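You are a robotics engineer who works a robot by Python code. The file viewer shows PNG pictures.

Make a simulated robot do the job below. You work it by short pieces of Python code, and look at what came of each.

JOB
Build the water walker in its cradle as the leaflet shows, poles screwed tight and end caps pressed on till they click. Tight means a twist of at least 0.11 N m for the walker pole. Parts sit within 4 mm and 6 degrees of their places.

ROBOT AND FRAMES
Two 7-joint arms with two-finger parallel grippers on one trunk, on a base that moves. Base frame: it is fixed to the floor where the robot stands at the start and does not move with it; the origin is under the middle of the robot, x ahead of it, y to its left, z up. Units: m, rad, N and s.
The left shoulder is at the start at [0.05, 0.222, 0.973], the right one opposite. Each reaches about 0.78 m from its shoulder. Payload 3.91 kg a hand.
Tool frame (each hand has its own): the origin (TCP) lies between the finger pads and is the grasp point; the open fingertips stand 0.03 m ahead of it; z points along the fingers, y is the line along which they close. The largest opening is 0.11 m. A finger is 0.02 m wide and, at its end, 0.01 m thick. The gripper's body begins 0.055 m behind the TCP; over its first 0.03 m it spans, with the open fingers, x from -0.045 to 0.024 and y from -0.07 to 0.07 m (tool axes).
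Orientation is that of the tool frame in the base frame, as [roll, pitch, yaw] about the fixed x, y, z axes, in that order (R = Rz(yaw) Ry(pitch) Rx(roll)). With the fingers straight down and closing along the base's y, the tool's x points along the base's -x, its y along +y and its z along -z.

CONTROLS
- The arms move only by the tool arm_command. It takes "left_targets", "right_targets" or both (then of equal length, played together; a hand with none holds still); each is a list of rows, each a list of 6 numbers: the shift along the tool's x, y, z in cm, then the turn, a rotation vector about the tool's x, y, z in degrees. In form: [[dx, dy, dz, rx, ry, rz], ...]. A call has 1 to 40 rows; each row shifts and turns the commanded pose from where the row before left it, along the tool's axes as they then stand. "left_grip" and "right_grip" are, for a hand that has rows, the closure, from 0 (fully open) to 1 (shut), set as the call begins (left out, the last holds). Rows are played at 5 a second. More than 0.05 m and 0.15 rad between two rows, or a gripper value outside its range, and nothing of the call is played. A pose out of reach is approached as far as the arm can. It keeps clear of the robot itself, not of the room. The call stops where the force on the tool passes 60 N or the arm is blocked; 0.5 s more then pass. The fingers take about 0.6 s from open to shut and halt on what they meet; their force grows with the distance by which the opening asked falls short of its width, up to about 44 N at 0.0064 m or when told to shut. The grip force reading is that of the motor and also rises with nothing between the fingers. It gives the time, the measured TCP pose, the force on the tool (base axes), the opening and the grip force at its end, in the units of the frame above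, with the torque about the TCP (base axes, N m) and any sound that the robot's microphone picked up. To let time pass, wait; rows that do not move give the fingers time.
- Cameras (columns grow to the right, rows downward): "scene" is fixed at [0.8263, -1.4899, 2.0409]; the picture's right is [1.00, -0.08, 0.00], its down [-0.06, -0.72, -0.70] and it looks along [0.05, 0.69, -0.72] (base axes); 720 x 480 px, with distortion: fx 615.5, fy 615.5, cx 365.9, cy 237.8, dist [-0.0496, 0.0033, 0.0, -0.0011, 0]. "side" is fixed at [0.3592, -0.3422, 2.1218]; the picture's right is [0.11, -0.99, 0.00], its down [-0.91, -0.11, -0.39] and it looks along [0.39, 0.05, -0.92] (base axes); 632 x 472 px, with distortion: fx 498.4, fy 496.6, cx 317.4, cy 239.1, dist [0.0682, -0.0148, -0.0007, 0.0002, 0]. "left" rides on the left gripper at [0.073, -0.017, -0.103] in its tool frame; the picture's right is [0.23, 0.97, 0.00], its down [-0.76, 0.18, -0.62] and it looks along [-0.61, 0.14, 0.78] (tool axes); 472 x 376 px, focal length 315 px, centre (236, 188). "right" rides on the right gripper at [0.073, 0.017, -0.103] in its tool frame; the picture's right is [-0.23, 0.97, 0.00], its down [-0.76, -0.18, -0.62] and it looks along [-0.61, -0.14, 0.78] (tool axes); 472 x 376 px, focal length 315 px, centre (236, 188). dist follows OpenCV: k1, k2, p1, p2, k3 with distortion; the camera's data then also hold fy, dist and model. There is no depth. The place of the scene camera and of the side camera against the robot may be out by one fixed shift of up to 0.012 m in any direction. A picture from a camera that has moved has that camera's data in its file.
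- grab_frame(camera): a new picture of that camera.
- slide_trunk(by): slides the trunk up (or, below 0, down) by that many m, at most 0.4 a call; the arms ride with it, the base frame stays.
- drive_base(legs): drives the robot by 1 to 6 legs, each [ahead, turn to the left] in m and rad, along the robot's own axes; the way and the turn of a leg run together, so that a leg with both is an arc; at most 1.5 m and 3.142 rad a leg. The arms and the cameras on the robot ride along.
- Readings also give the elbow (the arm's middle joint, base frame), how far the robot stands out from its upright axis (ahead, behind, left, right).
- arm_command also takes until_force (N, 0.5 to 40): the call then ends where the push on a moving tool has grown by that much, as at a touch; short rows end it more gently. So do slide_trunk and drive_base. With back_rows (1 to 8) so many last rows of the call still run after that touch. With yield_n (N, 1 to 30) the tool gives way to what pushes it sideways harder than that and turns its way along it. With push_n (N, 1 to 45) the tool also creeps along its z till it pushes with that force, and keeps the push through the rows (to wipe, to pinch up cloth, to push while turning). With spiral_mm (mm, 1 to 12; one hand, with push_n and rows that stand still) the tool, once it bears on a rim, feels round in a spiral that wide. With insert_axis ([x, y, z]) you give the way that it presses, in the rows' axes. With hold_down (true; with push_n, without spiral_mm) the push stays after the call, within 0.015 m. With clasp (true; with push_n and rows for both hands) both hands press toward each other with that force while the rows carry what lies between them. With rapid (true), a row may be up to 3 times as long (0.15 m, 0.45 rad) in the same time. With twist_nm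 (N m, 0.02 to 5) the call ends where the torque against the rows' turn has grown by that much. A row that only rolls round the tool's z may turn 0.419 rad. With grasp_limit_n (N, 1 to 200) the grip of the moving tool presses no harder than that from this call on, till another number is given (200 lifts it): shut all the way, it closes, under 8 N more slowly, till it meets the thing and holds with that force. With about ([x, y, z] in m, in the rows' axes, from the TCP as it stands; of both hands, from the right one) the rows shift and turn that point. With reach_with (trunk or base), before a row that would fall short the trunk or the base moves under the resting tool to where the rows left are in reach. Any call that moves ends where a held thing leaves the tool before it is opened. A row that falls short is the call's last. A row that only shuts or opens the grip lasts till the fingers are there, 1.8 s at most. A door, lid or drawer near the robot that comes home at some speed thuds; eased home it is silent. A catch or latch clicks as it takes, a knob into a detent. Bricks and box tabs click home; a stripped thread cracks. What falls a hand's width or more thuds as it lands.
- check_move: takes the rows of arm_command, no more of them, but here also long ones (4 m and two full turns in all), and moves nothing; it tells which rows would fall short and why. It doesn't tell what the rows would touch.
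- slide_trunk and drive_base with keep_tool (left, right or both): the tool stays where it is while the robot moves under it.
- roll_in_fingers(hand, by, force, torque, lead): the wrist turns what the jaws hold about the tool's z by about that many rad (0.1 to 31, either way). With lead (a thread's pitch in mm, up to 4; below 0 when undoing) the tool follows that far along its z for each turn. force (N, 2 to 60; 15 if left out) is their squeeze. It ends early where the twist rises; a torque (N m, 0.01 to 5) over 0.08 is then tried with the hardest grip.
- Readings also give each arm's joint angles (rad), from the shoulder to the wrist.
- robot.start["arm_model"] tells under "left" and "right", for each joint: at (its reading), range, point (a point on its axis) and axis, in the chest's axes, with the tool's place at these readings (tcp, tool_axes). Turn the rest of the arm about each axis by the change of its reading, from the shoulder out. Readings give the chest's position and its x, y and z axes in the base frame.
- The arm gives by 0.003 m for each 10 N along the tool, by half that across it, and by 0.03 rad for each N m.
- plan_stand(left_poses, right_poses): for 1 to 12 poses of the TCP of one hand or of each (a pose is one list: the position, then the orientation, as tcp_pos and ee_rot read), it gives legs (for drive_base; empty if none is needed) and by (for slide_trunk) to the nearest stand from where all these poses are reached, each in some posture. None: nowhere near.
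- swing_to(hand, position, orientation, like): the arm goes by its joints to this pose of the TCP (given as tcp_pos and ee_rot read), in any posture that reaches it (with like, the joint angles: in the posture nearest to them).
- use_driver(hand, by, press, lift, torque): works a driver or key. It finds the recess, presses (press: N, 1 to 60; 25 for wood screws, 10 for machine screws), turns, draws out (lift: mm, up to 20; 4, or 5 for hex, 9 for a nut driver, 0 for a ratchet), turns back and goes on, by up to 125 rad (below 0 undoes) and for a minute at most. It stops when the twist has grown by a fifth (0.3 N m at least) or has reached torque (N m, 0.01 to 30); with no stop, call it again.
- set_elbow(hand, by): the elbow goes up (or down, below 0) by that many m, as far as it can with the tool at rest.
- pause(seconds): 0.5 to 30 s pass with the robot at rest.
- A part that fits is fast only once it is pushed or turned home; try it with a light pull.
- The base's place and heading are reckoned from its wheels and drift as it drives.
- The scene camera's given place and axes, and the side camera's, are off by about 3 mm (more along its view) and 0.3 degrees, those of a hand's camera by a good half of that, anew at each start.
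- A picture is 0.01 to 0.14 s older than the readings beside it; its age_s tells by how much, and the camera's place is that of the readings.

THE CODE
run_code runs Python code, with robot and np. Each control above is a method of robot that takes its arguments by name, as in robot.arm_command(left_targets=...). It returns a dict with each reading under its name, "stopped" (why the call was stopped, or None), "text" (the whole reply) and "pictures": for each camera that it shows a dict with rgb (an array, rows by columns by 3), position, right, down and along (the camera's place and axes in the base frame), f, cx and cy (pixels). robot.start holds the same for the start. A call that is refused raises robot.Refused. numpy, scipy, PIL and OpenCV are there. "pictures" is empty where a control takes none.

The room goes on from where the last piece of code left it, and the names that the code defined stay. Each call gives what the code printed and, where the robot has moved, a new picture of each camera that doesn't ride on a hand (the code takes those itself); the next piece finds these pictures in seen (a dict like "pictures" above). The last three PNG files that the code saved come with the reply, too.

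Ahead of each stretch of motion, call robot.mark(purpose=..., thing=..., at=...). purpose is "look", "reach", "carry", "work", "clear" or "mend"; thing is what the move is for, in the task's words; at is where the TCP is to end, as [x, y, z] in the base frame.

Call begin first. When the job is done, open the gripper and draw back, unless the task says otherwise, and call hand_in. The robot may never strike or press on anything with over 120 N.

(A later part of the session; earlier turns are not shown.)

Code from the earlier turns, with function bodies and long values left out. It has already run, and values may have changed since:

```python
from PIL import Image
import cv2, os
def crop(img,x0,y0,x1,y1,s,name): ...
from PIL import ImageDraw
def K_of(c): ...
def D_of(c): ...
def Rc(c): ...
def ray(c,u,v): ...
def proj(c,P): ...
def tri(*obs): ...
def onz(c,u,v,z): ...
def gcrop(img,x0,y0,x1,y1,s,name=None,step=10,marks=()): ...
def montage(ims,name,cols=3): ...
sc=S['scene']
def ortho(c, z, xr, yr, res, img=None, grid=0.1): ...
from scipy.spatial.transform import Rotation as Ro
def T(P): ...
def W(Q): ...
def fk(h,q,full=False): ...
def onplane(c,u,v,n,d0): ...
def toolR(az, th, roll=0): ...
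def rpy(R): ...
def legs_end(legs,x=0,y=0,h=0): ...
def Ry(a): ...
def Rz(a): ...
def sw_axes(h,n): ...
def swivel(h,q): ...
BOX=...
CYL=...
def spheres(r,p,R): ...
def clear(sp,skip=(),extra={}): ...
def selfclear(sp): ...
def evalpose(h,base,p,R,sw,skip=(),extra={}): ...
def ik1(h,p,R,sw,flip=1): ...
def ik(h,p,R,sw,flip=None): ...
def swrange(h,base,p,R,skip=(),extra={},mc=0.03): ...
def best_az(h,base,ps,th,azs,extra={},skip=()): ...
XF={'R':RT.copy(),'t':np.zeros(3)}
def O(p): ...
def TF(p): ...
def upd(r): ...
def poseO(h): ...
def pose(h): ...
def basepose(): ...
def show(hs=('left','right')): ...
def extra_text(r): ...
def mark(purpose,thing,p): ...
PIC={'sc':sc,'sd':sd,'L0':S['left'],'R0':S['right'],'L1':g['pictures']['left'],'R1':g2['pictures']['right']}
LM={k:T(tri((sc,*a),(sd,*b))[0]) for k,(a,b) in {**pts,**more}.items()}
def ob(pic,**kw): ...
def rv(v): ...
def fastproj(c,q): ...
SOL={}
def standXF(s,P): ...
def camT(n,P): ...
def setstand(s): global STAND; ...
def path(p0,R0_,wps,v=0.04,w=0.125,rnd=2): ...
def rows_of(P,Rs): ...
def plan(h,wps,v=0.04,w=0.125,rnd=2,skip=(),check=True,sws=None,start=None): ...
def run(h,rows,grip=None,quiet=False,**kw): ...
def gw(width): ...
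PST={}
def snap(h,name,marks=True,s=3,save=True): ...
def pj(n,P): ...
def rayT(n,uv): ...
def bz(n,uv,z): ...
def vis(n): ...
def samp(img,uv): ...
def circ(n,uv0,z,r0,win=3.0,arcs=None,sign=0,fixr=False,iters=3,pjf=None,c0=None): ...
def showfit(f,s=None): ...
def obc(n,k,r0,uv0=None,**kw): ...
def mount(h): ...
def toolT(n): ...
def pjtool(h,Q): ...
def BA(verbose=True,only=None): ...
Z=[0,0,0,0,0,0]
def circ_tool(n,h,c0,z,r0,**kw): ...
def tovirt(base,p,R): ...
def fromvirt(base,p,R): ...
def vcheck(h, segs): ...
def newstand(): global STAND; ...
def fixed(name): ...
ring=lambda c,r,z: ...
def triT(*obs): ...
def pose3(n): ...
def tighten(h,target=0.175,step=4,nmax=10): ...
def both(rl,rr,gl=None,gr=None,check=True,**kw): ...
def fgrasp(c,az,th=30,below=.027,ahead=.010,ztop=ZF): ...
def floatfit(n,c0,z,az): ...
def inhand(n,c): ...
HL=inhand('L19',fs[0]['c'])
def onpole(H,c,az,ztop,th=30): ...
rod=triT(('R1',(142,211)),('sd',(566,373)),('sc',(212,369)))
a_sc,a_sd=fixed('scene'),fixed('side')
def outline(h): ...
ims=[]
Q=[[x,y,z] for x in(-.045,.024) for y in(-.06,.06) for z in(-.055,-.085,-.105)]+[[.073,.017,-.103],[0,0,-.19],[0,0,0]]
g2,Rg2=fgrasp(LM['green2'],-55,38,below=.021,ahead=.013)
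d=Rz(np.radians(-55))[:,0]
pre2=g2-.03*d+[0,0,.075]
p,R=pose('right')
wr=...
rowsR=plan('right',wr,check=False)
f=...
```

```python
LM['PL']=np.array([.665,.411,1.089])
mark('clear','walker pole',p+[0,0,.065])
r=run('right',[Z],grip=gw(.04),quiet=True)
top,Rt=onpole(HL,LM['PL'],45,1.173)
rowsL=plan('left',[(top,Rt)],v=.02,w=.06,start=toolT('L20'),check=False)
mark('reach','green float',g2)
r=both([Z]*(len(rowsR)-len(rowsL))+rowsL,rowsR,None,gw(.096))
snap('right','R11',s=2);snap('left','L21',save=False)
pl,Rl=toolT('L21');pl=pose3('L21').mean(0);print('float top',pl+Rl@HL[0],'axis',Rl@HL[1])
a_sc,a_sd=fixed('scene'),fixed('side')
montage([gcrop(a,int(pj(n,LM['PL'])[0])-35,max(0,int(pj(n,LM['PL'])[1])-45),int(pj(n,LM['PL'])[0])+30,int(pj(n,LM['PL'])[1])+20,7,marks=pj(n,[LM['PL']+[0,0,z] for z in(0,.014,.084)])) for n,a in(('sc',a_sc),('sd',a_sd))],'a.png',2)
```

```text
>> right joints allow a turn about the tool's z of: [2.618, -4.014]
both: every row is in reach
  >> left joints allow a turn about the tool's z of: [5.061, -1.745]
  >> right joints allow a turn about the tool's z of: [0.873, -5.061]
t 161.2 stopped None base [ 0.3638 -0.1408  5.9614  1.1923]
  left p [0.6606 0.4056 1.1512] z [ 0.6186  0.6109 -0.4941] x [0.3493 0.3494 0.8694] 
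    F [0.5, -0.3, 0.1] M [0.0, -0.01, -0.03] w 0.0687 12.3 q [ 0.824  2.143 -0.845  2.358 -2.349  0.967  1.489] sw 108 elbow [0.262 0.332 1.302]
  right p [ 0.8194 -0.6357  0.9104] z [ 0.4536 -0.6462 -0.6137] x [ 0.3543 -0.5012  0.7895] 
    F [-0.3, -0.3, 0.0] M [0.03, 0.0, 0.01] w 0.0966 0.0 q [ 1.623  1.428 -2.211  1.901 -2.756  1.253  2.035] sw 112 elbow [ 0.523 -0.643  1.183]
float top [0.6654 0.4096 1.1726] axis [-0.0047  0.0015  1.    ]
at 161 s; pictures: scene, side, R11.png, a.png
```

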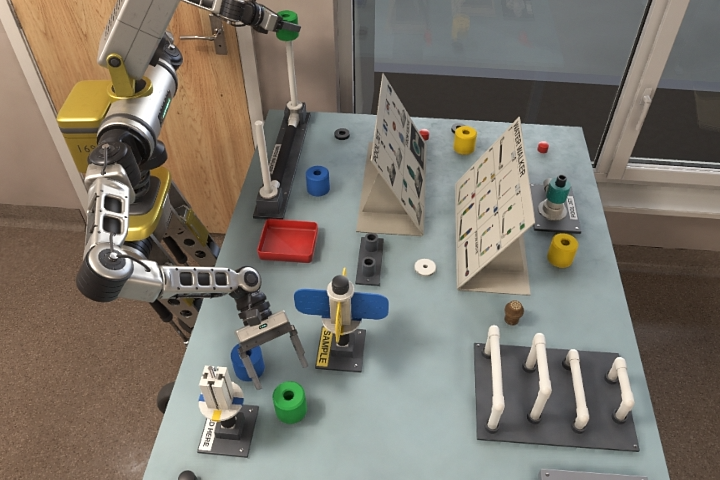

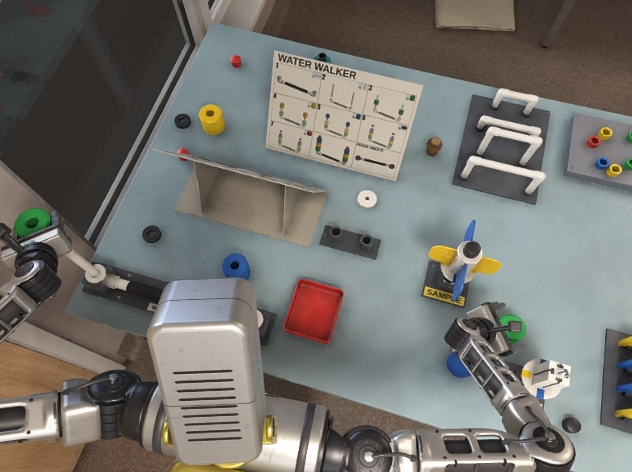

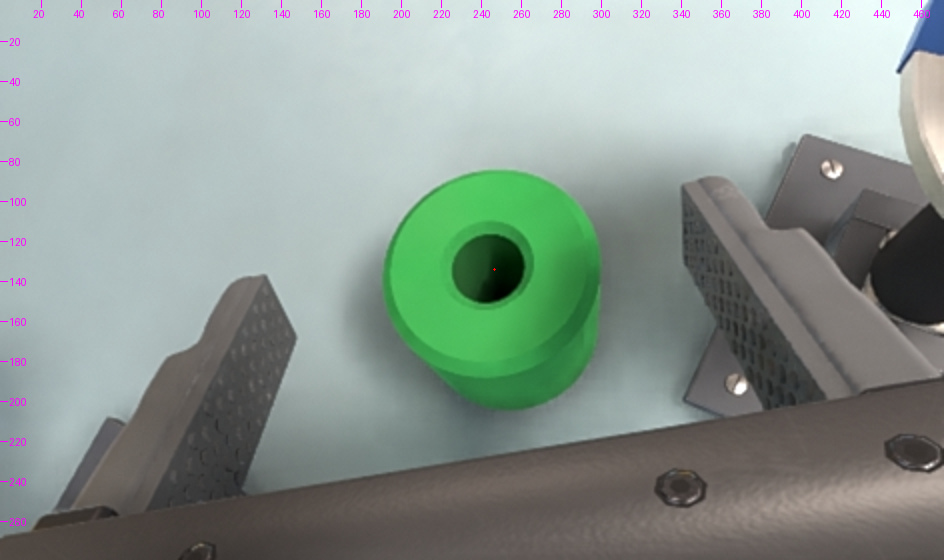

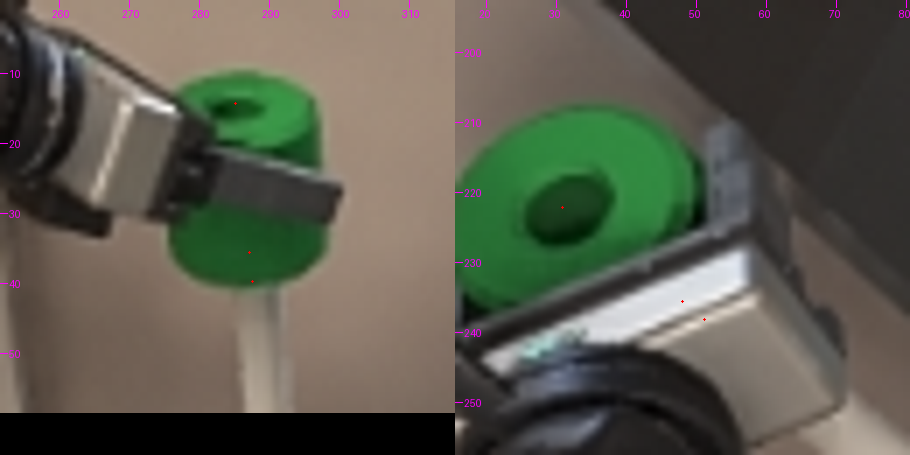

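```python
def wrows(h,steps,R=None):
    R=pose(h)[1] if R is None else R
    return [[round(float(x),4) for x in np.r_[R.T@np.array(s,float)*100,0,0,0]] for s in steps]
def Ravg(n):
    h='left' if n[0]=='L' else 'right';st=PST[n]
    Rs=[XF['R'].T@Ro.from_euler('xyz',st[h+'_ee_rot']).as_matrix(),XF['R'].T@np.array(st['chest axes']).T@fk(h,st[h+'_joint angles'])[1],toolT(n)[1]]
    return Ro.from_matrix(np.array(Rs)).mean().as_matrix()
Rl=Ravg('L21')
print(robot.check_move(left_targets=wrows('left',[[0,0,-.025]]*10,Rl))['text'])
mark('carry','green float',top-[0,0,.252])
r=run('left',wrows('left',[[-.0005,.0012,-.005]]+[[0,0,-.005]]*7,Rl),until_force=5)
snap('left','L22',save=False);pl=pose3('L22').mean(0);Rl=Ravg('L22');print('float top',pl+Rl@HL[0],'axis',Rl@HL[1])
gcrop(PIC['L22']['rgb'],120,40,350,240,2,'a.png')
```

```text
left hand would fall short: row 6, 7, 8, 9, 10 (row 6: joint 5 at its end (1 is at the shoulder); short by 0.014 m and 0.017 rad; another posture of the arm reaches the last pose; with reach_with the robot looks for a place from which the rows are in reach)
  >> left joints allow a turn about the tool's z of: [5.411, -1.745]
t 163.2 stopped None base [ 0.3638 -0.1407  5.9671  1.1923]
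  left p [0.6614 0.4081 1.1121] z [ 0.6182  0.6106 -0.495 ] x [0.3503 0.3497 0.8689] 
    F [0.0, 0.1, 0.0] M [0.02, -0.01, -0.01] w 0.0687 12.4 q [ 0.829  2.089 -0.995  2.374 -2.541  0.96   1.602] sw 110 elbow [0.272 0.34  1.287]
float top [0.6657 0.4116 1.133 ] axis [-0.0023  0.0007  1.    ]
at 163 s; pictures: scene, side, a.png
```

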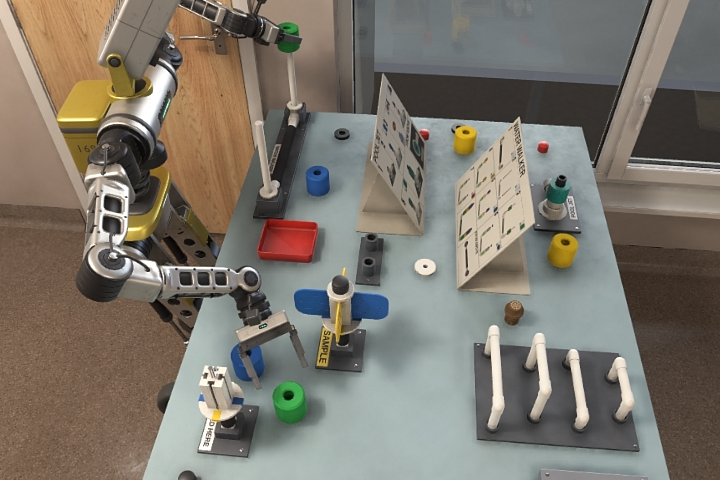

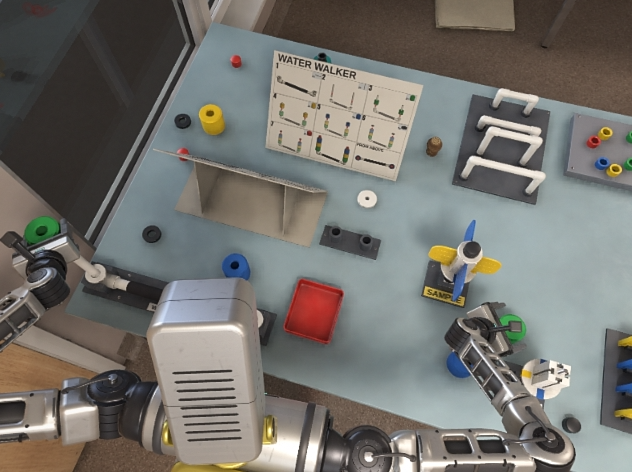

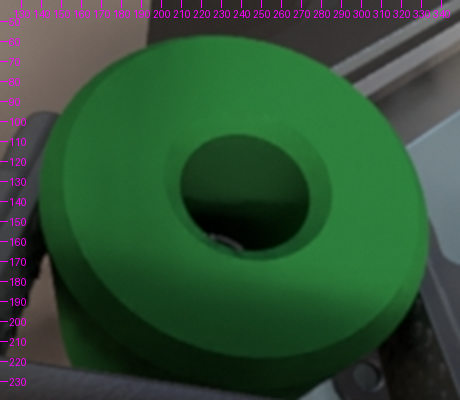

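```python
def slide(h,H,p0,R0_,c,z1,daz,v=.03,w=.12):
    # screw motion about the vertical through c: float top goes to z1
    t0=p0+R0_@H[0];n=int(np.ceil(max(abs(t0[2]-z1)/v,abs(np.radians(daz))/w)))+2
    s=np.r_[0,np.cumsum(np.r_[.35,.75,np.ones(max(0,n-4)),.75,.35])];s/=s[-1]
    P=[];Rs=[]
    for i,k in enumerate(s):
        R=Rz(np.radians(daz)*k)@R0_;xy=t0[:2] if i==0 else np.array(c[:2])
        P.append(np.r_[xy,t0[2]+(z1-t0[2])*k]-R@H[0]);Rs.append(R)
    return rows_of(P,Rs),P,Rs
for daz in (-30,0,15,30,45,60):
    rows,P,Rs=slide('left',HL,pl,Rl,LM['PL'],.918,daz)
    print(daz,robot.check_move(left_targets=rows)['text'][:150])
    print('    ',swrange('left',basepose(),P[-1],Rs[-1]),[ (sw,evalpose('left',basepose(),P[-1],Rs[-1],sw)['q'][4:].round(2).tolist()) for sw in(60,110)])
```

```text
-30 every row is in reach
     ('........1......', np.float64(0.364)) [(60, [-2.12, 0.58, -0.25]), (110, [2.6, 0.23, 1.88])]
0 left hand would fall short: row 5, 6, 7, 8, 9 (row 5: joint 5 at its end (1 is at the shoulder); short by 0.008 m and 0.017 rad; another posture of th
     ('.........1.1...', np.float64(0.326)) [(60, [-0.07, -0.89, -2.14]), (110, [-0.21, -1.01, -1.2])]
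15 left hand would fall short: row 5, 6, 7, 8, 9 (row 5: joint 5 at its end (1 is at the shoulder); short by 0.028 m and 0.035 rad; another posture of th
     ('..........3....', np.float64(0.328)) [(60, [-0.24, -1.23, -1.83]), (110, [-0.03, -1.34, -1.05])]
30 every row is in reach
     ('...........1111', np.float64(0.345)) [(60, [-0.27, -1.56, -1.63]), (110, [0.2, -1.59, -0.89])]
45 every row is in reach
     ('...........3111', np.float64(0.373)) [(60, [-0.23, -1.83, -1.47]), (110, [0.45, -1.75, -0.74])]
60 every row is in reach
     ('...66666...3111', np.float64(0.409)) [(60, [-0.15, -2.04, -1.31]), (110, [-2.45, 1.85, 2.52])]
at 163 s; pictures: scene, side
```

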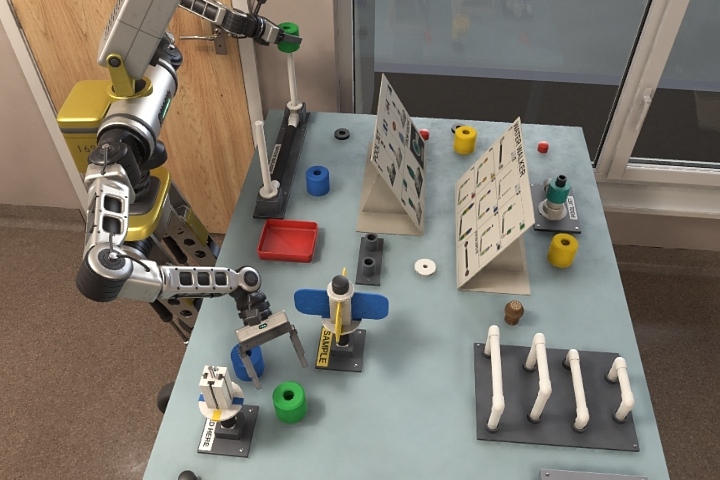

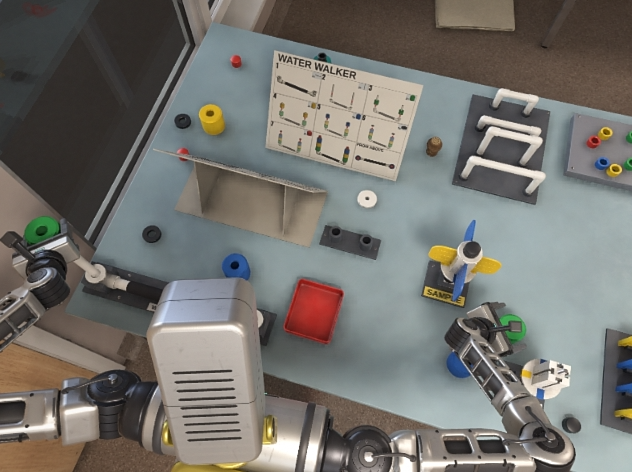

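```python
fs=floatfit('R11',bz('R11',(243,132),.849)[:2],.849,-55)
c2=fs[0]['c'];g2,Rg2=fgrasp(c2,-55,38,below=.021,ahead=.013,ztop=.849)
st=(pose3('R11').mean(0),Ravg('R11'))
rows=plan('right',[(g2-.008*d+[0,0,.025],Rg2),(g2,Rg2)],v=.02,start=st,sws=[90,112,140],skip=['green2'])
Hn=(Rg2.T@(c2-g2),Rg2.T@[0,0,1])
for az in (60,75,90):
    topR,RtR=onpole(Hn,LM['PR'],az,1.173,38)
    print(az,vcheck('right',[(None,g2,Rg2),(None,g2-.01*d+[0,0,.24],Rg2),(None,[.82,-.35,1.16],toolR(10,38)),(None,topR,RtR),(None,topR-[0,0,.04],RtR)]))
```

```text
R11 [ 0.8427 -0.672   0.849 ] r 0.0126 rms 0.35
R11 [ 0.8432 -0.6696  0.849 ] r 0.0312 rms 0.09
R11 [ 0.8432 -0.6697  0.846 ] r 0.0117 rms 0.08
  sw 90 arm 0.039 finu @7 | grip 0.011 blue2 @7 | self 0.137 mg 0.61 @0 Dmax 0.436 qend [ 0.14  1.17 -0.59  1.6   0.13 -1.16 -1.39] unreach []
  sw 112 arm 0.039 finu @7 | grip 0.011 blue2 @7 | self 0.143 mg 0.38 @0 Dmax 0.436 qend [ 0.89  1.3  -1.57  1.6   0.27 -1.1  -1.09] unreach []
  sw 140 arm 0.039 finu @7 | grip 0.011 blue2 @7 | self 0.133 mg -0.17 @5 Dmax 0.436 qend [ 1.72  1.1  -2.7   1.6  -2.73  0.98  2.44] unreach []
  n 7 check: every row is in reach
60 every row is in reach
75 every row is in reach
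90 every row is in reach
at 163 s; pictures: scene, side
```

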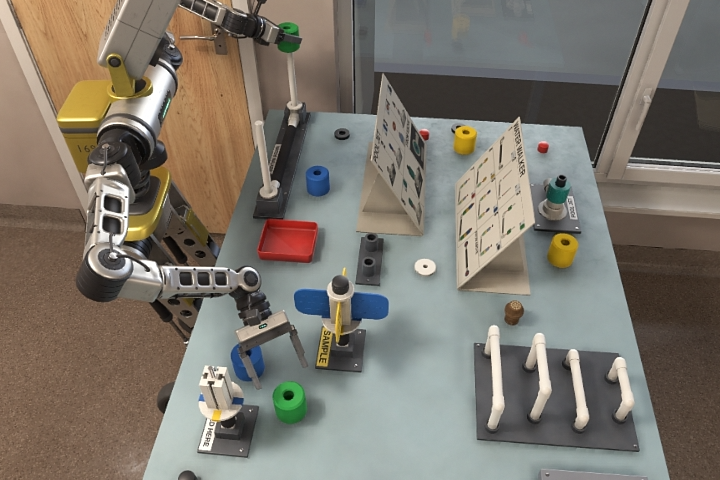

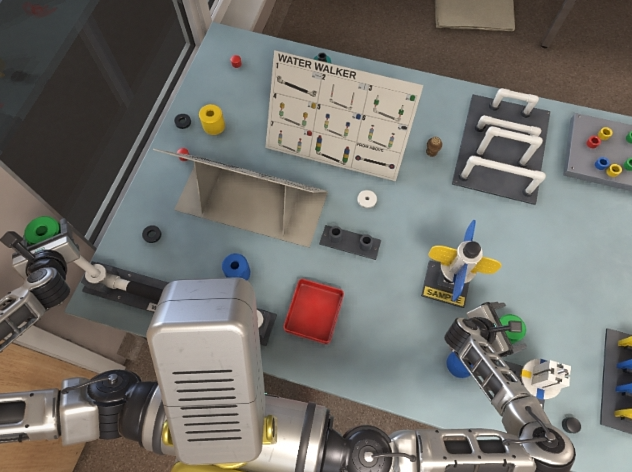

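```python
def floatfit(n,c0,z,az,win=6,pr=True):
    f3=circ(n,None,z-.003,.0117,c0=c0[:2],arcs=[(az-110,az+110)],win=win,sign=1)
    f2=circ(n,None,z,.0312,c0=f3['c'][:2],arcs=[(az+100,az+260)],win=3)
    if pr:
        for x in(f3,f2):print(n,x['c'],'r %.4f rms %.2f'%(x['r'],x['rms']))
    return np.r_[(f3['c'][:2]+f2['c'][:2])/2,z],(f3,f2)
c2=np.array([.8432,-.6696,.849]);g2,Rg2=fgrasp(c2,-55,38,below=.021,ahead=.013,ztop=.849)
mark('reach','green float',g2)
rows=plan('right',[(g2-.008*d+[0,0,.025],Rg2),(g2,Rg2)],v=.02,start=st,check=False)
r=run('right',rows)
snap('right','R12',save=False);c,fs=floatfit('R12',c2,.849,-55)
assert np.linalg.norm(c-c2)<.004 and fs[1]['rms']<.3
r=run('right',[Z],grip=1,grasp_limit_n=14)
snap('right','R13',save=False);c,fs=floatfit('R13',c2,.849,-55)
HR=inhand('R13',c);print(HR)
gcrop(PIC['R13']['rgb'],0,0,472,280,1.5,'a.png',step=40,marks=np.vstack([f['E'] for f in fs]))
CYL.pop('green2')
topR,RtR=onpole(HR,LM['PR'],80,1.173,38)
p,R=pose3('R13').mean(0),Ravg('R13')
rows=plan('right',[(p-.01*d+[0,0,.23],R),([.80,-.40,1.16],toolR(5,38)),(topR+[.01,-.03,.004],RtR),(topR,RtR)],start=(p,R),sws=[70,100,130])
```

```text
>> right joints allow a turn about the tool's z of: [0.873, -5.236]
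t 164.8 stopped None base [ 0.3639 -0.1408  5.9671  1.1922]
  right p [ 0.8364 -0.6608  0.8356] z [ 0.4471 -0.6492 -0.6153] x [ 0.3506 -0.5056  0.7883] 
    F [-0.6, 0.7, 0.6] M [0.03, -0.02, 0.01] w 0.0966 0.1 q [ 1.354  1.257 -2.155  1.606 -2.808  1.073  2.208] sw 123 elbow [ 0.567 -0.623  1.156]
R12 [ 0.8422 -0.6689  0.846 ] r 0.0117 rms 0.10
R12 [ 0.8422 -0.6689  0.849 ] r 0.0311 rms 0.07
  >> right joints allow a turn about the tool's z of: [0.873, -5.236]
t 167.0 stopped None base [ 0.3638 -0.1408  5.9671  1.1922]
  right p [ 0.8364 -0.6607  0.8357] z [ 0.4471 -0.6492 -0.6153] x [ 0.3506 -0.5056  0.7883] 
    F [-0.2, 0.5, -0.4] M [0.03, -0.02, -0.01] w 0.0693 11.5 q [ 1.354  1.257 -2.154  1.606 -2.808  1.073  2.208] sw 123 elbow [ 0.567 -0.623  1.156]
R13 [ 0.842 -0.669  0.846] r 0.0117 rms 0.10
R13 [ 0.8419 -0.6689  0.849 ] r 0.0311 rms 0.07
(array([ 0.018 ,  0.0002, -0.0006]), array([ 0.7884,  0.0015, -0.6151]))
  sw 70 arm 0.037 finu @0 | grip 0.011 blue2 @0 | self -0.020 mg -0.04 @20 Dmax 0.435 qend [ 1.39  0.43 -1.06  2.3  -1.88  1.22  0.55] unreach []
  sw 100 arm 0.037 finu @0 | grip 0.011 blue2 @0 | self -0.020 mg -0.04 @20 Dmax 0.435 qend [ 1.91  0.55 -1.54  2.3  -1.75  0.75  0.69] unreach []
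  sw 130 arm 0.037 finu @0 | grip 0.011 blue2 @0 | self -0.020 mg -0.10 @2 Dmax 0.435 qend [ 2.43  0.45 -2.04  2.3  -1.67  0.27  0.83] unreach []
  n 28 check: right hand would fall short: row 19 (row 19: joint 4 at its end (1 is at the shoulder); short by 0.033 m and 0.122 rad; another posture of the arm reaches the last pose; with reach_with the robot looks for a place from which the rows are in reach)
at 167 s; pictures: scene, side, a.png
```

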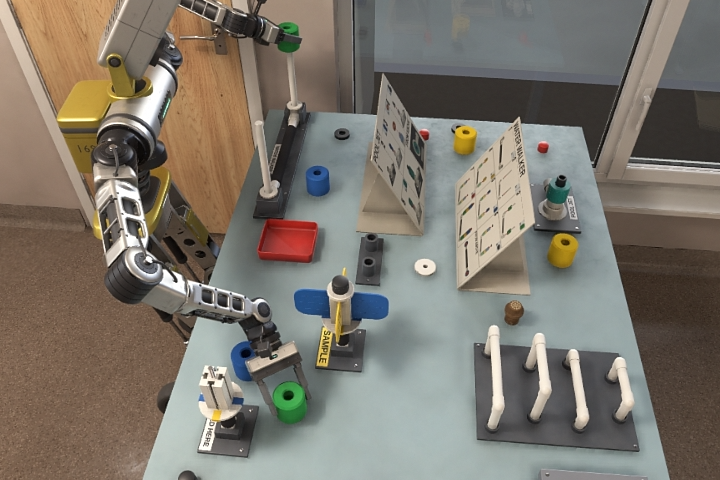

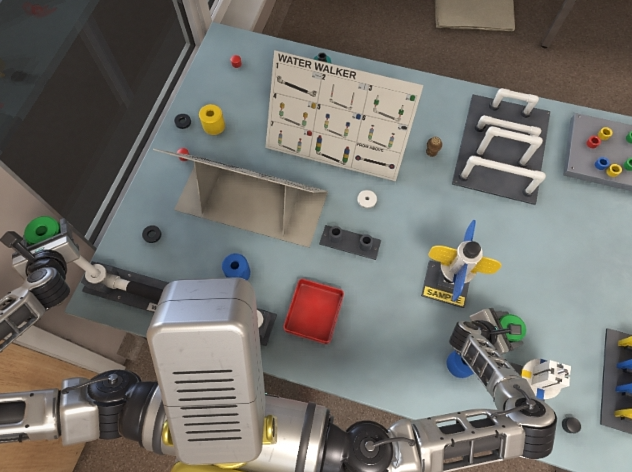

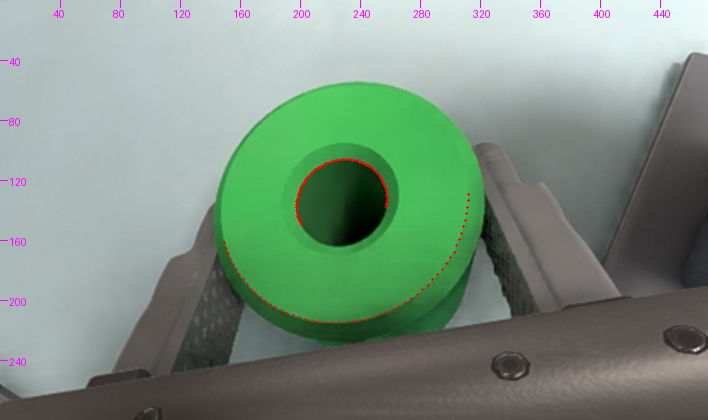

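```python
topR,RtR=onpole(HR,LM['PR'],95,1.173,38)
def go(h,wps,grip=None,**kw):
    rows=plan(h,wps,**kw);rr=rows
    if len(rows)<=40:
        t=robot.check_move(**{h+'_targets':rows})['text']
        if 'every row' not in t: raise RuntimeError(t)
    return run(h,rows,grip=grip)
mark('carry','green float',topR-[0,0,.252])
r=go('right',[(p-.005*d+[0,0,.26],R),([.86,-.45,1.16],toolR(-5,38)),([.81,-.19,1.165],toolR(52,38)),(topR+[.015,-.02,.003],RtR),(topR,RtR)],start=(p,R),sws=[70,100,130],w=.135)
snap('right','R14',save=False);pr=pose3('R14').mean(0);Rr=Ravg('R14');print('float top',pr+Rr@HR[0],'axis',Rr@HR[1],LM['PR'])
a_sc=fixed('scene');n='sc';uv=pj(n,LM['PR']).astype(int)
gcrop(a_sc,uv[0]-35,uv[1]-50,uv[0]+35,uv[1]+25,6,'a.png',marks=pj(n,[LM['PR']+[0,0,z] for z in(0,.014,.084)]))
```

```text
sw 70 arm 0.037 finu @0 | grip 0.011 blue2 @0 | self 0.022 mg 0.21 @18 Dmax 0.435 qend [ 1.4   0.47 -1.08  2.18 -1.58  1.1   0.14] unreach []
  sw 100 arm 0.037 finu @0 | grip 0.011 blue2 @0 | self 0.022 mg 0.21 @18 Dmax 0.435 qend [ 1.91  0.58 -1.6   2.18 -1.29  0.63  0.05] unreach []
  sw 130 arm 0.037 finu @0 | grip 0.011 blue2 @0 | self 0.015 mg -0.10 @2 Dmax 0.435 qend [ 2.41  0.45 -2.11  2.18 -0.37  0.26 -0.69] unreach []
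  n 29 check: every row is in reach
  >> right joints allow a turn about the tool's z of: [5.061, -3.142]
t 173.2 stopped None base [ 0.3638 -0.1408  5.9614  1.1925]
  right p [ 0.6645 -0.0405  1.1611] z [-0.0686  0.7847 -0.6161] x [-0.0564  0.6135  0.7877] 
    F [0.1, 1.2, -0.3] M [0.0, 0.03, 0.01] w 0.0693 10.8 q [ 1.859  0.585 -1.534  2.183 -1.326  0.686  0.08 ] sw 97 elbow [ 0.698 -0.479  1.264]
float top [ 0.6635 -0.0302  1.176 ] axis [-0.0007  0.0009  1.    ] [ 0.6666 -0.0292  1.088 ]
at 173 s; pictures: scene, side, a.png
```

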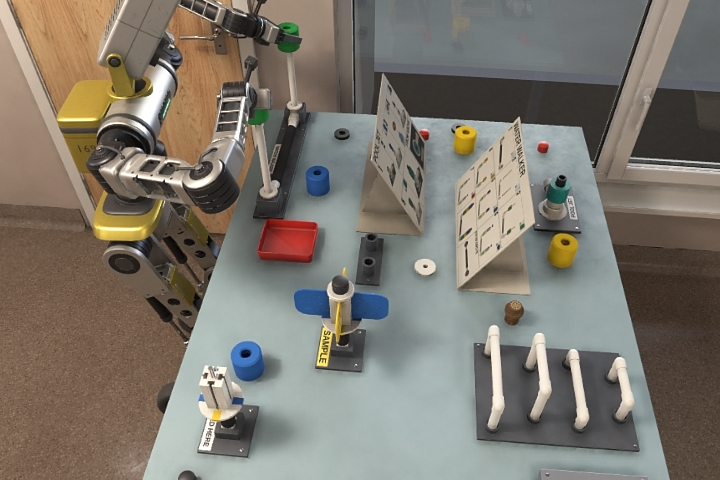

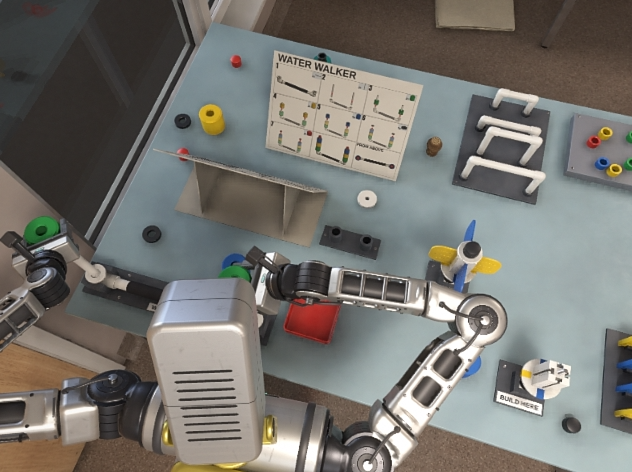

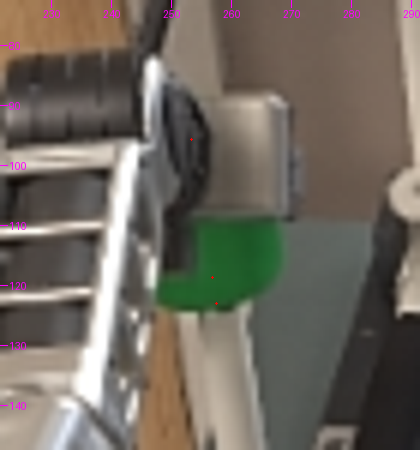

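```python
r=run('right',wrows('right',[[.0028,.001,-.006]]+[[0,0,-.0053]]*7,Rr),until_force=5)
assert not r['stopped']
snap('right','R15',save=False);pr=pose3('R15').mean(0);Rr=Ravg('R15');print('float top',pr+Rr@HR[0],'axis',Rr@HR[1],LM['PR'])
r=upd(robot.slide_trunk(by=-0.205));extra_text(r);show()
snap('right','R16',save=False);snap('left','L23',save=False)
for n,H in(('L23',HL),('R16',HR)): print(n,'float top',pose3(n).mean(0)+Ravg(n)@H[0])
montage([gcrop(PIC[n]['rgb'],0,0,472,300,1.4,step=40) for n in('L23','R16')],'a.png',2)
```

```text
>> right joints allow a turn about the tool's z of: [5.236, -2.967]
t 175.4 stopped None base [ 0.3638 -0.1407  5.9671  1.1925]
  right p [ 0.6679 -0.0418  1.1179] z [-0.0676  0.7866 -0.6137] x [-0.0538  0.6114  0.7895] 
    F [0.4, 0.6, -0.8] M [0.05, 0.01, -0.02] w 0.0693 11.1 q [ 1.78   0.59  -1.62   2.208 -1.471  0.614  0.098] sw 97 elbow [ 0.703 -0.479  1.243]
float top [ 0.6678 -0.0309  1.1322] axis [-0.0006 -0.0017  1.    ] [ 0.6666 -0.0292  1.088 ]
t 178.7 stopped None base [ 0.3628 -0.1408  5.9614  0.9882]
  left p [0.6593 0.4072 0.9061] z [ 0.6182  0.6106 -0.495 ] x [0.3503 0.3497 0.8689] 
    F [0.1, 0.1, -0.6] M [0.02, 0.03, 0.01] w 0.0687 12.7 q [ 0.812  2.094 -0.986  2.37  -2.543  0.953  1.611] sw 111 elbow [0.271 0.342 1.086]
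  right p [ 0.6688 -0.0412  0.9119] z [-0.0657  0.7855 -0.6153] x [-0.0533  0.613   0.7883] 
    F [0.4, 0.3, 0.0] M [0.0, 0.02, 0.03] w 0.0693 10.5 q [ 1.787  0.588 -1.627  2.208 -1.464  0.611  0.096] sw 97 elbow [ 0.704 -0.477  1.039]
L23 float top [0.665  0.4118 0.9282]
R16 float top [ 0.6674 -0.031   0.9273]
at 179 s; pictures: scene, side, a.png
```

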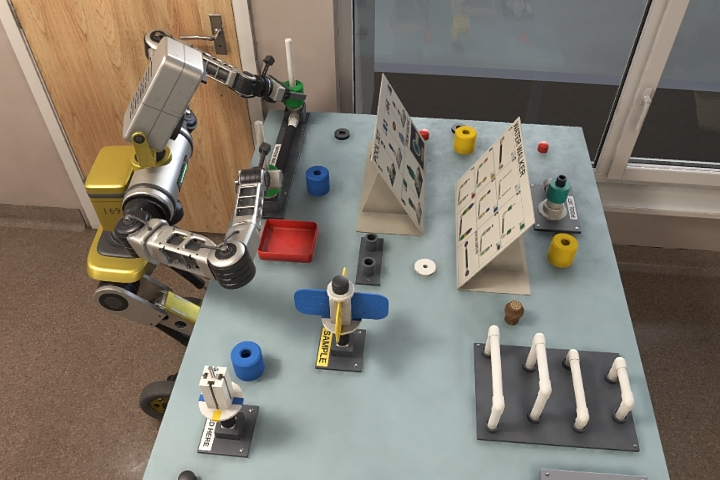

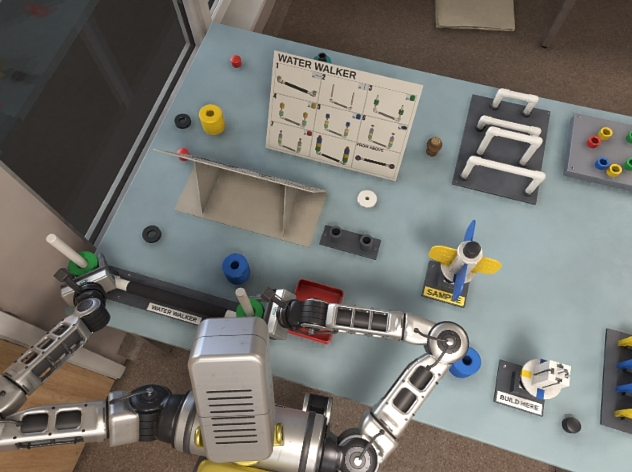

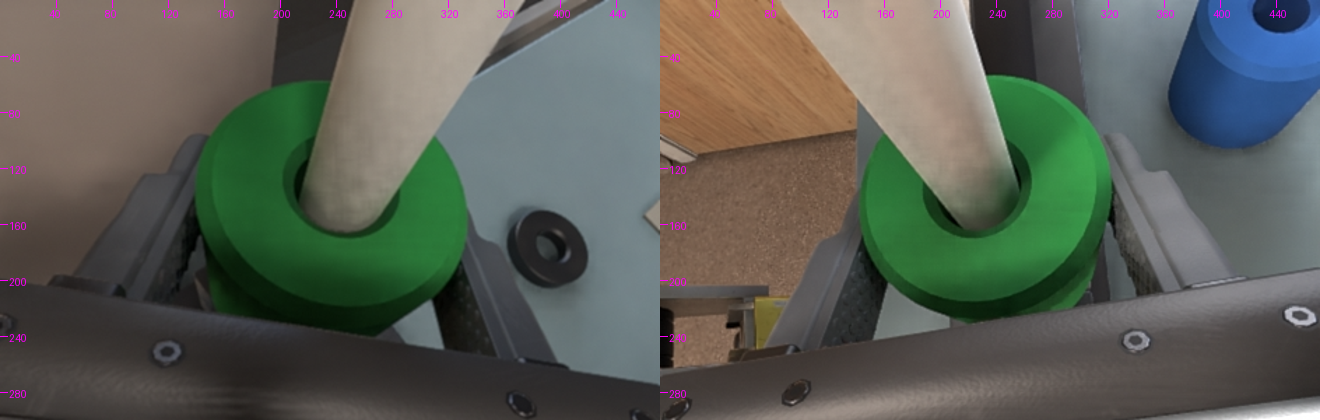

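```python
Rl,Rr=Ravg('L23'),Ravg('R16')
r=both(wrows('left',[[0,0,-.002]]*7,Rl),wrows('right',[[0,0,-.002]]*7,Rr),until_force=3)
for h,H in(('left',HL),('right',HR)): p,R=pose(h);print(h,p+R@H[0])
def chest(h,xyz,az,th):
    b=basepose();return np.array([b[0],b[1],b[3]])+Rz(np.radians(b[2]))@np.array(xyz,float),toolR(b[2]+az,th)
def back(h,dist,up):
    p,R=pose(h);z=R[:,2].copy();z[2]=0;z/=np.linalg.norm(z);return p-dist*z+[0,0,up],R
wl=[back('left',.035,.004),([.635,.335,.93],toolR(62,30)),([.74,.26,1.05],toolR(35,22)),chest('left',[.47,.2,.2],0,10)]
wr=[back('right',.04,.005),([.70,-.125,.935],toolR(92,38)),([.80,-.22,1.10],toolR(45,25)),chest('right',[.47,-.2,.2],-8,10)]
rowsL=plan('left',wl,sws=[60,90,111],v=.03);rowsR=plan('right',wr,sws=[60,97],v=.03)
```

```text
both: every row is in reach
  >> left joints allow a turn about the tool's z of: [5.411, -1.571]
  >> right joints allow a turn about the tool's z of: [5.236, -2.967]
  >> stopped in row 4 (right hand): the force on the tool changed by as much as was asked; the commanded pose now lies on the row's line, as far along as the tool got
t 180.1 stopped stopped in row 4 (right hand): the force on the tool changed by as much as was asked; the commanded pose now lies on the row's line, as far along as the tool got base [ 0.3628 -0.1408  5.9614  0.9881]
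  left p [0.6603 0.4078 0.9013] z [ 0.6182  0.6106 -0.495 ] x [0.3503 0.3497 0.8689] 
    F [-0.2, 0.5, 0.3] M [-0.03, 0.0, 0.01] w 0.0687 12.5 q [ 0.813  2.086 -1.004  2.372 -2.567  0.955  1.625] sw 111 elbow [0.273 0.342 1.088]
  right p [ 0.6689 -0.0411  0.9075] z [-0.0667  0.7854 -0.6153] x [-0.0533  0.613   0.7883] 
    F [-0.3, 0.3, 0.3] M [0.0, -0.02, 0.01] w 0.0693 11.0 q [ 1.777  0.588 -1.635  2.21  -1.484  0.604  0.099] sw 97 elbow [ 0.703 -0.479  1.039]
left [0.6649 0.4119 0.9226]
right [ 0.6682 -0.0305  0.9221]
  sw 60 arm 0.058 PL @16 | grip 0.028 PL @0 | self 0.061 mg -0.11 @6 Dmax 0.330 qend [ 1.67  0.73 -0.73  2.08 -2.41  1.72  0.87] unreach []
  sw 90 arm 0.095 handle @6 | grip 0.028 PL @0 | self 0.061 mg -0.06 @4 Dmax 0.330 qend [ 2.26  0.95 -1.46  2.08 -2.16  1.38  1.17] unreach []
  sw 111 arm 0.111 PL @0 | grip 0.028 PL @0 | self 0.061 mg -0.06 @4 Dmax 0.330 qend [-0.38  2.25  1.09  2.08 -2.04  1.1   1.34] unreach []
  n 19 check: left hand would fall short: row 3, 4, 5 (row 3: joint 4 at its end (1 is at the shoulder); short by 0.012 m and 0.035 rad; another posture of the arm reaches the last pose; with reach_with the robot looks for a place from which the rows are in reach)
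  sw 60 arm 0.007 blue2 @4 | grip 0.026 PR @0 | self 0.031 mg 0.11 @20 Dmax 0.334 qend [ 1.65  0.62 -0.72  2.07 -2.58  1.9   0.87] unreach []
  sw 97 arm 0.074 finu @0 | grip 0.026 PR @0 | self 0.031 mg 0.24 @7 Dmax 0.334 qend [ 2.33  0.86 -1.54  2.07 -2.2   1.51  1.29] unreach []
  n 20 check: every row is in reach
at 180 s; pictures: scene, side
```

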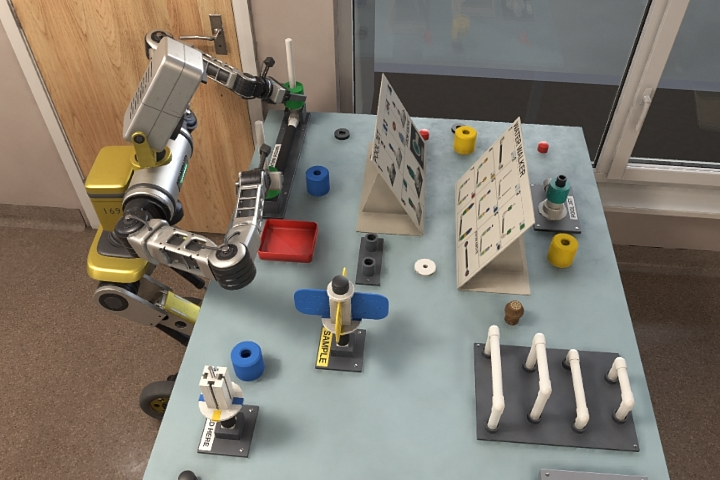

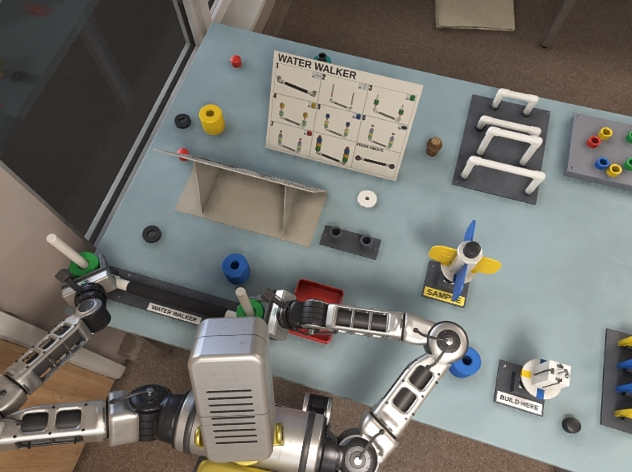

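```python
def around(c,az,dist,z,th): return np.r_[np.array(c[:2])-dist*Rz(np.radians(az))[:2,0],z],toolR(az,th)
wl=[around(LM['PL'],62,.025,.91,30),around(LM['PL'],85,.08,.94,30),([.76,.25,1.05],toolR(48,22)),chest('left',[.48,.2,.2],0,10)]
wr[-1]=chest('right',[.48,-.2,.2],-8,10)
rowsL=plan('left',wl,sws=[60,90,111],v=.03);rowsR=plan('right',wr,check=False,v=.027)
mark('clear','green floats',wl[-1][0])
r=upd(robot.arm_command(left_targets=[Z],right_targets=[Z],left_grip=gw(.096),right_grip=gw(.096)));extra_text(r)
r=both(rowsL,rowsR)
snap('left','L24',s=2.5);snap('right','R17',s=2.5)
```

```text
sw 60 arm 0.055 cradle @11 | grip 0.028 PL @0 | self 0.065 mg -0.47 @8 Dmax 0.337 qend [ 1.66  0.73 -0.74  2.05 -2.43  1.69  0.86] unreach []
  sw 90 arm 0.092 handle @5 | grip 0.028 PL @0 | self 0.065 mg -0.24 @8 Dmax 0.337 qend [ 2.25  0.93 -1.46  2.05 -2.18  1.35  1.16] unreach []
  sw 111 arm 0.092 PR @14 | grip 0.028 PL @0 | self 0.065 mg 0.03 @8 Dmax 0.337 qend [-0.4   2.27  1.09  2.05 -2.05  1.08  1.34] unreach []
  n 21 check: every row is in reach
  >> left joints allow a turn about the tool's z of: [5.411, -1.571]
  >> right joints allow a turn about the tool's z of: [5.236, -2.967]
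both: every row is in reach
  >> left joints allow a turn about the tool's z of: [4.538, -1.745]
  >> right joints allow a turn about the tool's z of: [2.443, -4.538]
t 186.1 stopped None base [ 0.3627 -0.1407  5.9671  0.9886]
  left p [0.821  0.1085 1.1893] z [ 0.9787  0.106  -0.1759] x [0.1748 0.019  0.9844] 
    F [0.1, -1.0, 0.6] M [0.01, -0.01, -0.02] w 0.0959 0.0 q [-0.218  2.36   0.852  2.047 -2.004  0.944  1.421] sw 122 elbow [0.427 0.288 1.2  ]
  right p [ 0.8621 -0.2887  1.1874] z [ 0.9839 -0.0314 -0.1759] x [ 0.1758 -0.0059  0.9844] 
    F [0.5, -0.7, -0.6] M [0.03, 0.02, 0.0] w 0.0963 0.1 q [ 2.339  0.848 -1.583  2.028 -2.206  1.466  1.285] sw 98 elbow [ 0.608 -0.551  1.133]
at 186 s; pictures: scene, side, L24.png, R17.png
```

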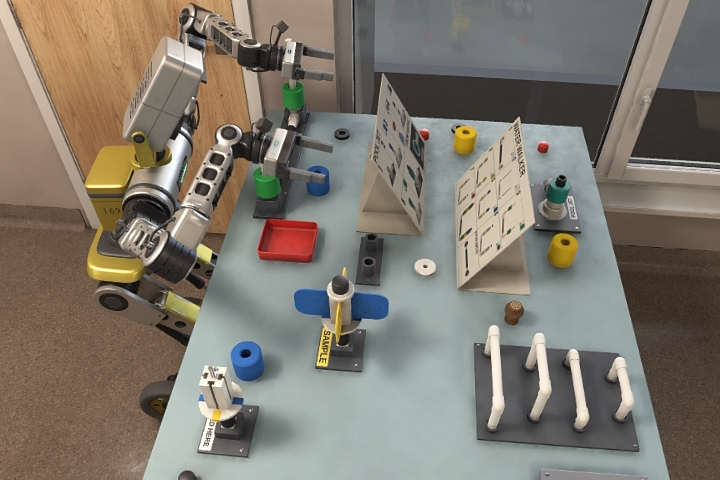

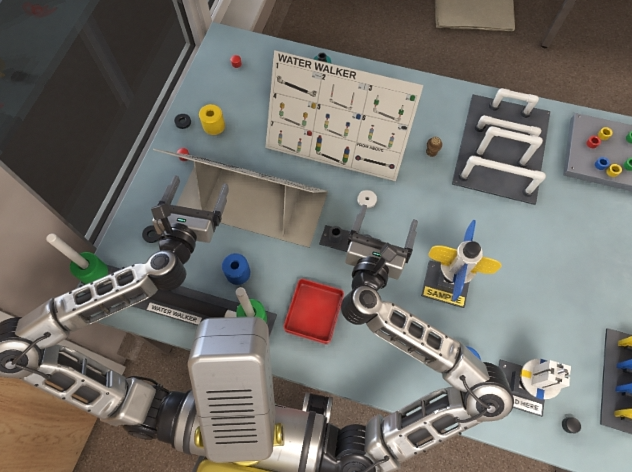

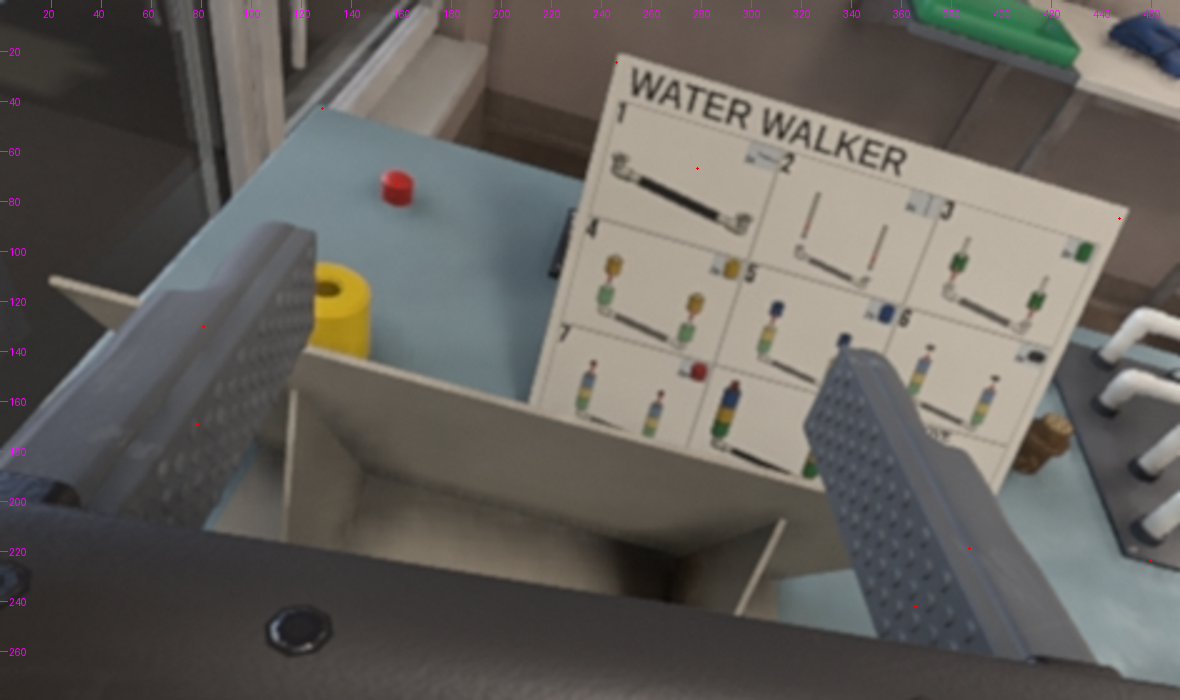

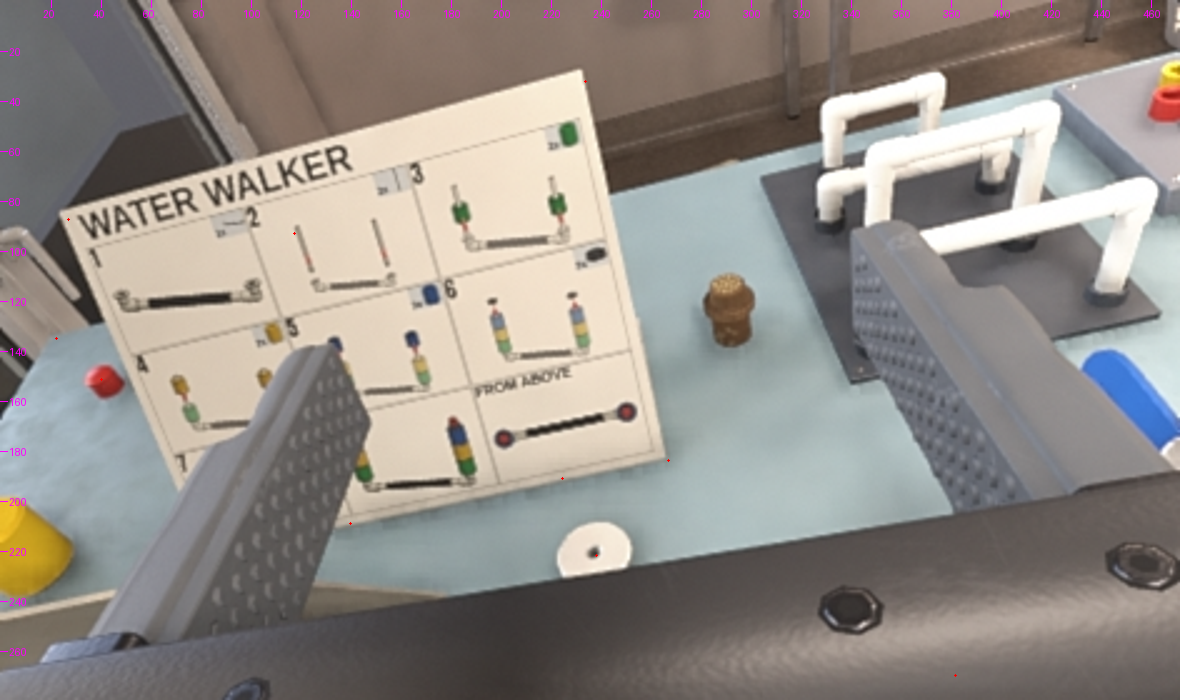

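```python
CYL['GL']=(*LM['PL'][:2],.035,.921);CYL['GR']=(*LM['PR'][:2],.035,.921)
def drive(legs,**kw):
    r=upd(robot.drive_base(legs=[[float(a),float(np.radians(t))] for a,t in legs],**kw));extra_text(r);newstand();print('t',r['t'],r['stopped'],np.round(basepose(),3),r['stands out']);return r
def floormap(names,ur,vr,res=.006,z=0):
    us=np.arange(ur[1],ur[0],-res);vs=np.arange(vr[1],vr[0],-res);U,V=np.meshgrid(us,vs,indexing='ij');P=np.stack([U,V,np.full(U.shape,z)],-1)
    out=np.zeros(U.shape+(3,),np.uint8)
    for n in names:
        pos,Rm=camT(n,SOL);q=(P-pos)@Rm.T;uv=fastproj(PIC[n],q).astype(np.float32);ok=q[...,2]>.05
        H,Wd=PIC[n]['rgb'].shape[:2];m=np.ones((H,Wd),np.uint8)
        if n[0] in 'LR':
            poly=np.array([[0,165],[60,112],[100,84],[126,88],[126,132],[80,208],[350,250],[318,170],[337,136],[360,138],[395,178],[445,262],[472,262],[472,376],[0,376]])
            if n[0]=='R': poly[:,0]=467-poly[:,0];poly[poly[:,0]==467,0]=472
            cv2.fillPoly(m,[poly],0)
        else: ok&=np.hypot(q[...,0],q[...,1])<1.1*q[...,2]
        mm=cv2.remap(m,uv[...,0],uv[...,1],cv2.INTER_NEAREST)>0;im=cv2.remap(PIC[n]['rgb'].astype(np.uint8),uv[...,0],uv[...,1],cv2.INTER_LINEAR)
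        out[ok&mm]=im[ok&mm]
    im=Image.fromarray(out);dr=ImageDraw.Draw(im);px=lambda u,v:((vr[1]-v)/res,(ur[1]-u)/res)
    for u in np.arange(np.ceil(ur[0]*2)/2,ur[1],.5):
        dr.line([px(u,vr[1]),px(u,vr[0])],fill=(120,0,120));dr.text((2,px(u,0)[1]),'u%.1f'%u,fill=(255,0,255))
    for v in np.arange(np.ceil(vr[0]*2)/2,vr[1],.5):
        dr.line([px(ur[1],v),px(ur[0],v)],fill=(120,0,120));dr.text((px(0,v)[0],2),'v%.1f'%v,fill=(255,0,255))
    dr.rectangle([px(1.652,.477),px(.56,-1.216)],outline=(0,255,255))
    return im
mark('reach','yellow floats',[1.25,.318,.83])
drive([[-.175,-16],[0,-80]])
snap('left','L25',save=False);snap('right','R18',save=False)
montage([gcrop(PIC[n]['rgb'],0,0,472,280,1.7,step=40) for n in('L25','R18')],'a.png',2)
floormap(['sc','L25','R18'],(-1.5,3),(-4,.7)).save('b.png')
```

```text
t 191.1 None [  0.194  -0.133 -91.202   0.987] [0.52, 0.293, 0.494, 0.491]
at 191 s; pictures: scene, side, a.png, b.png
```

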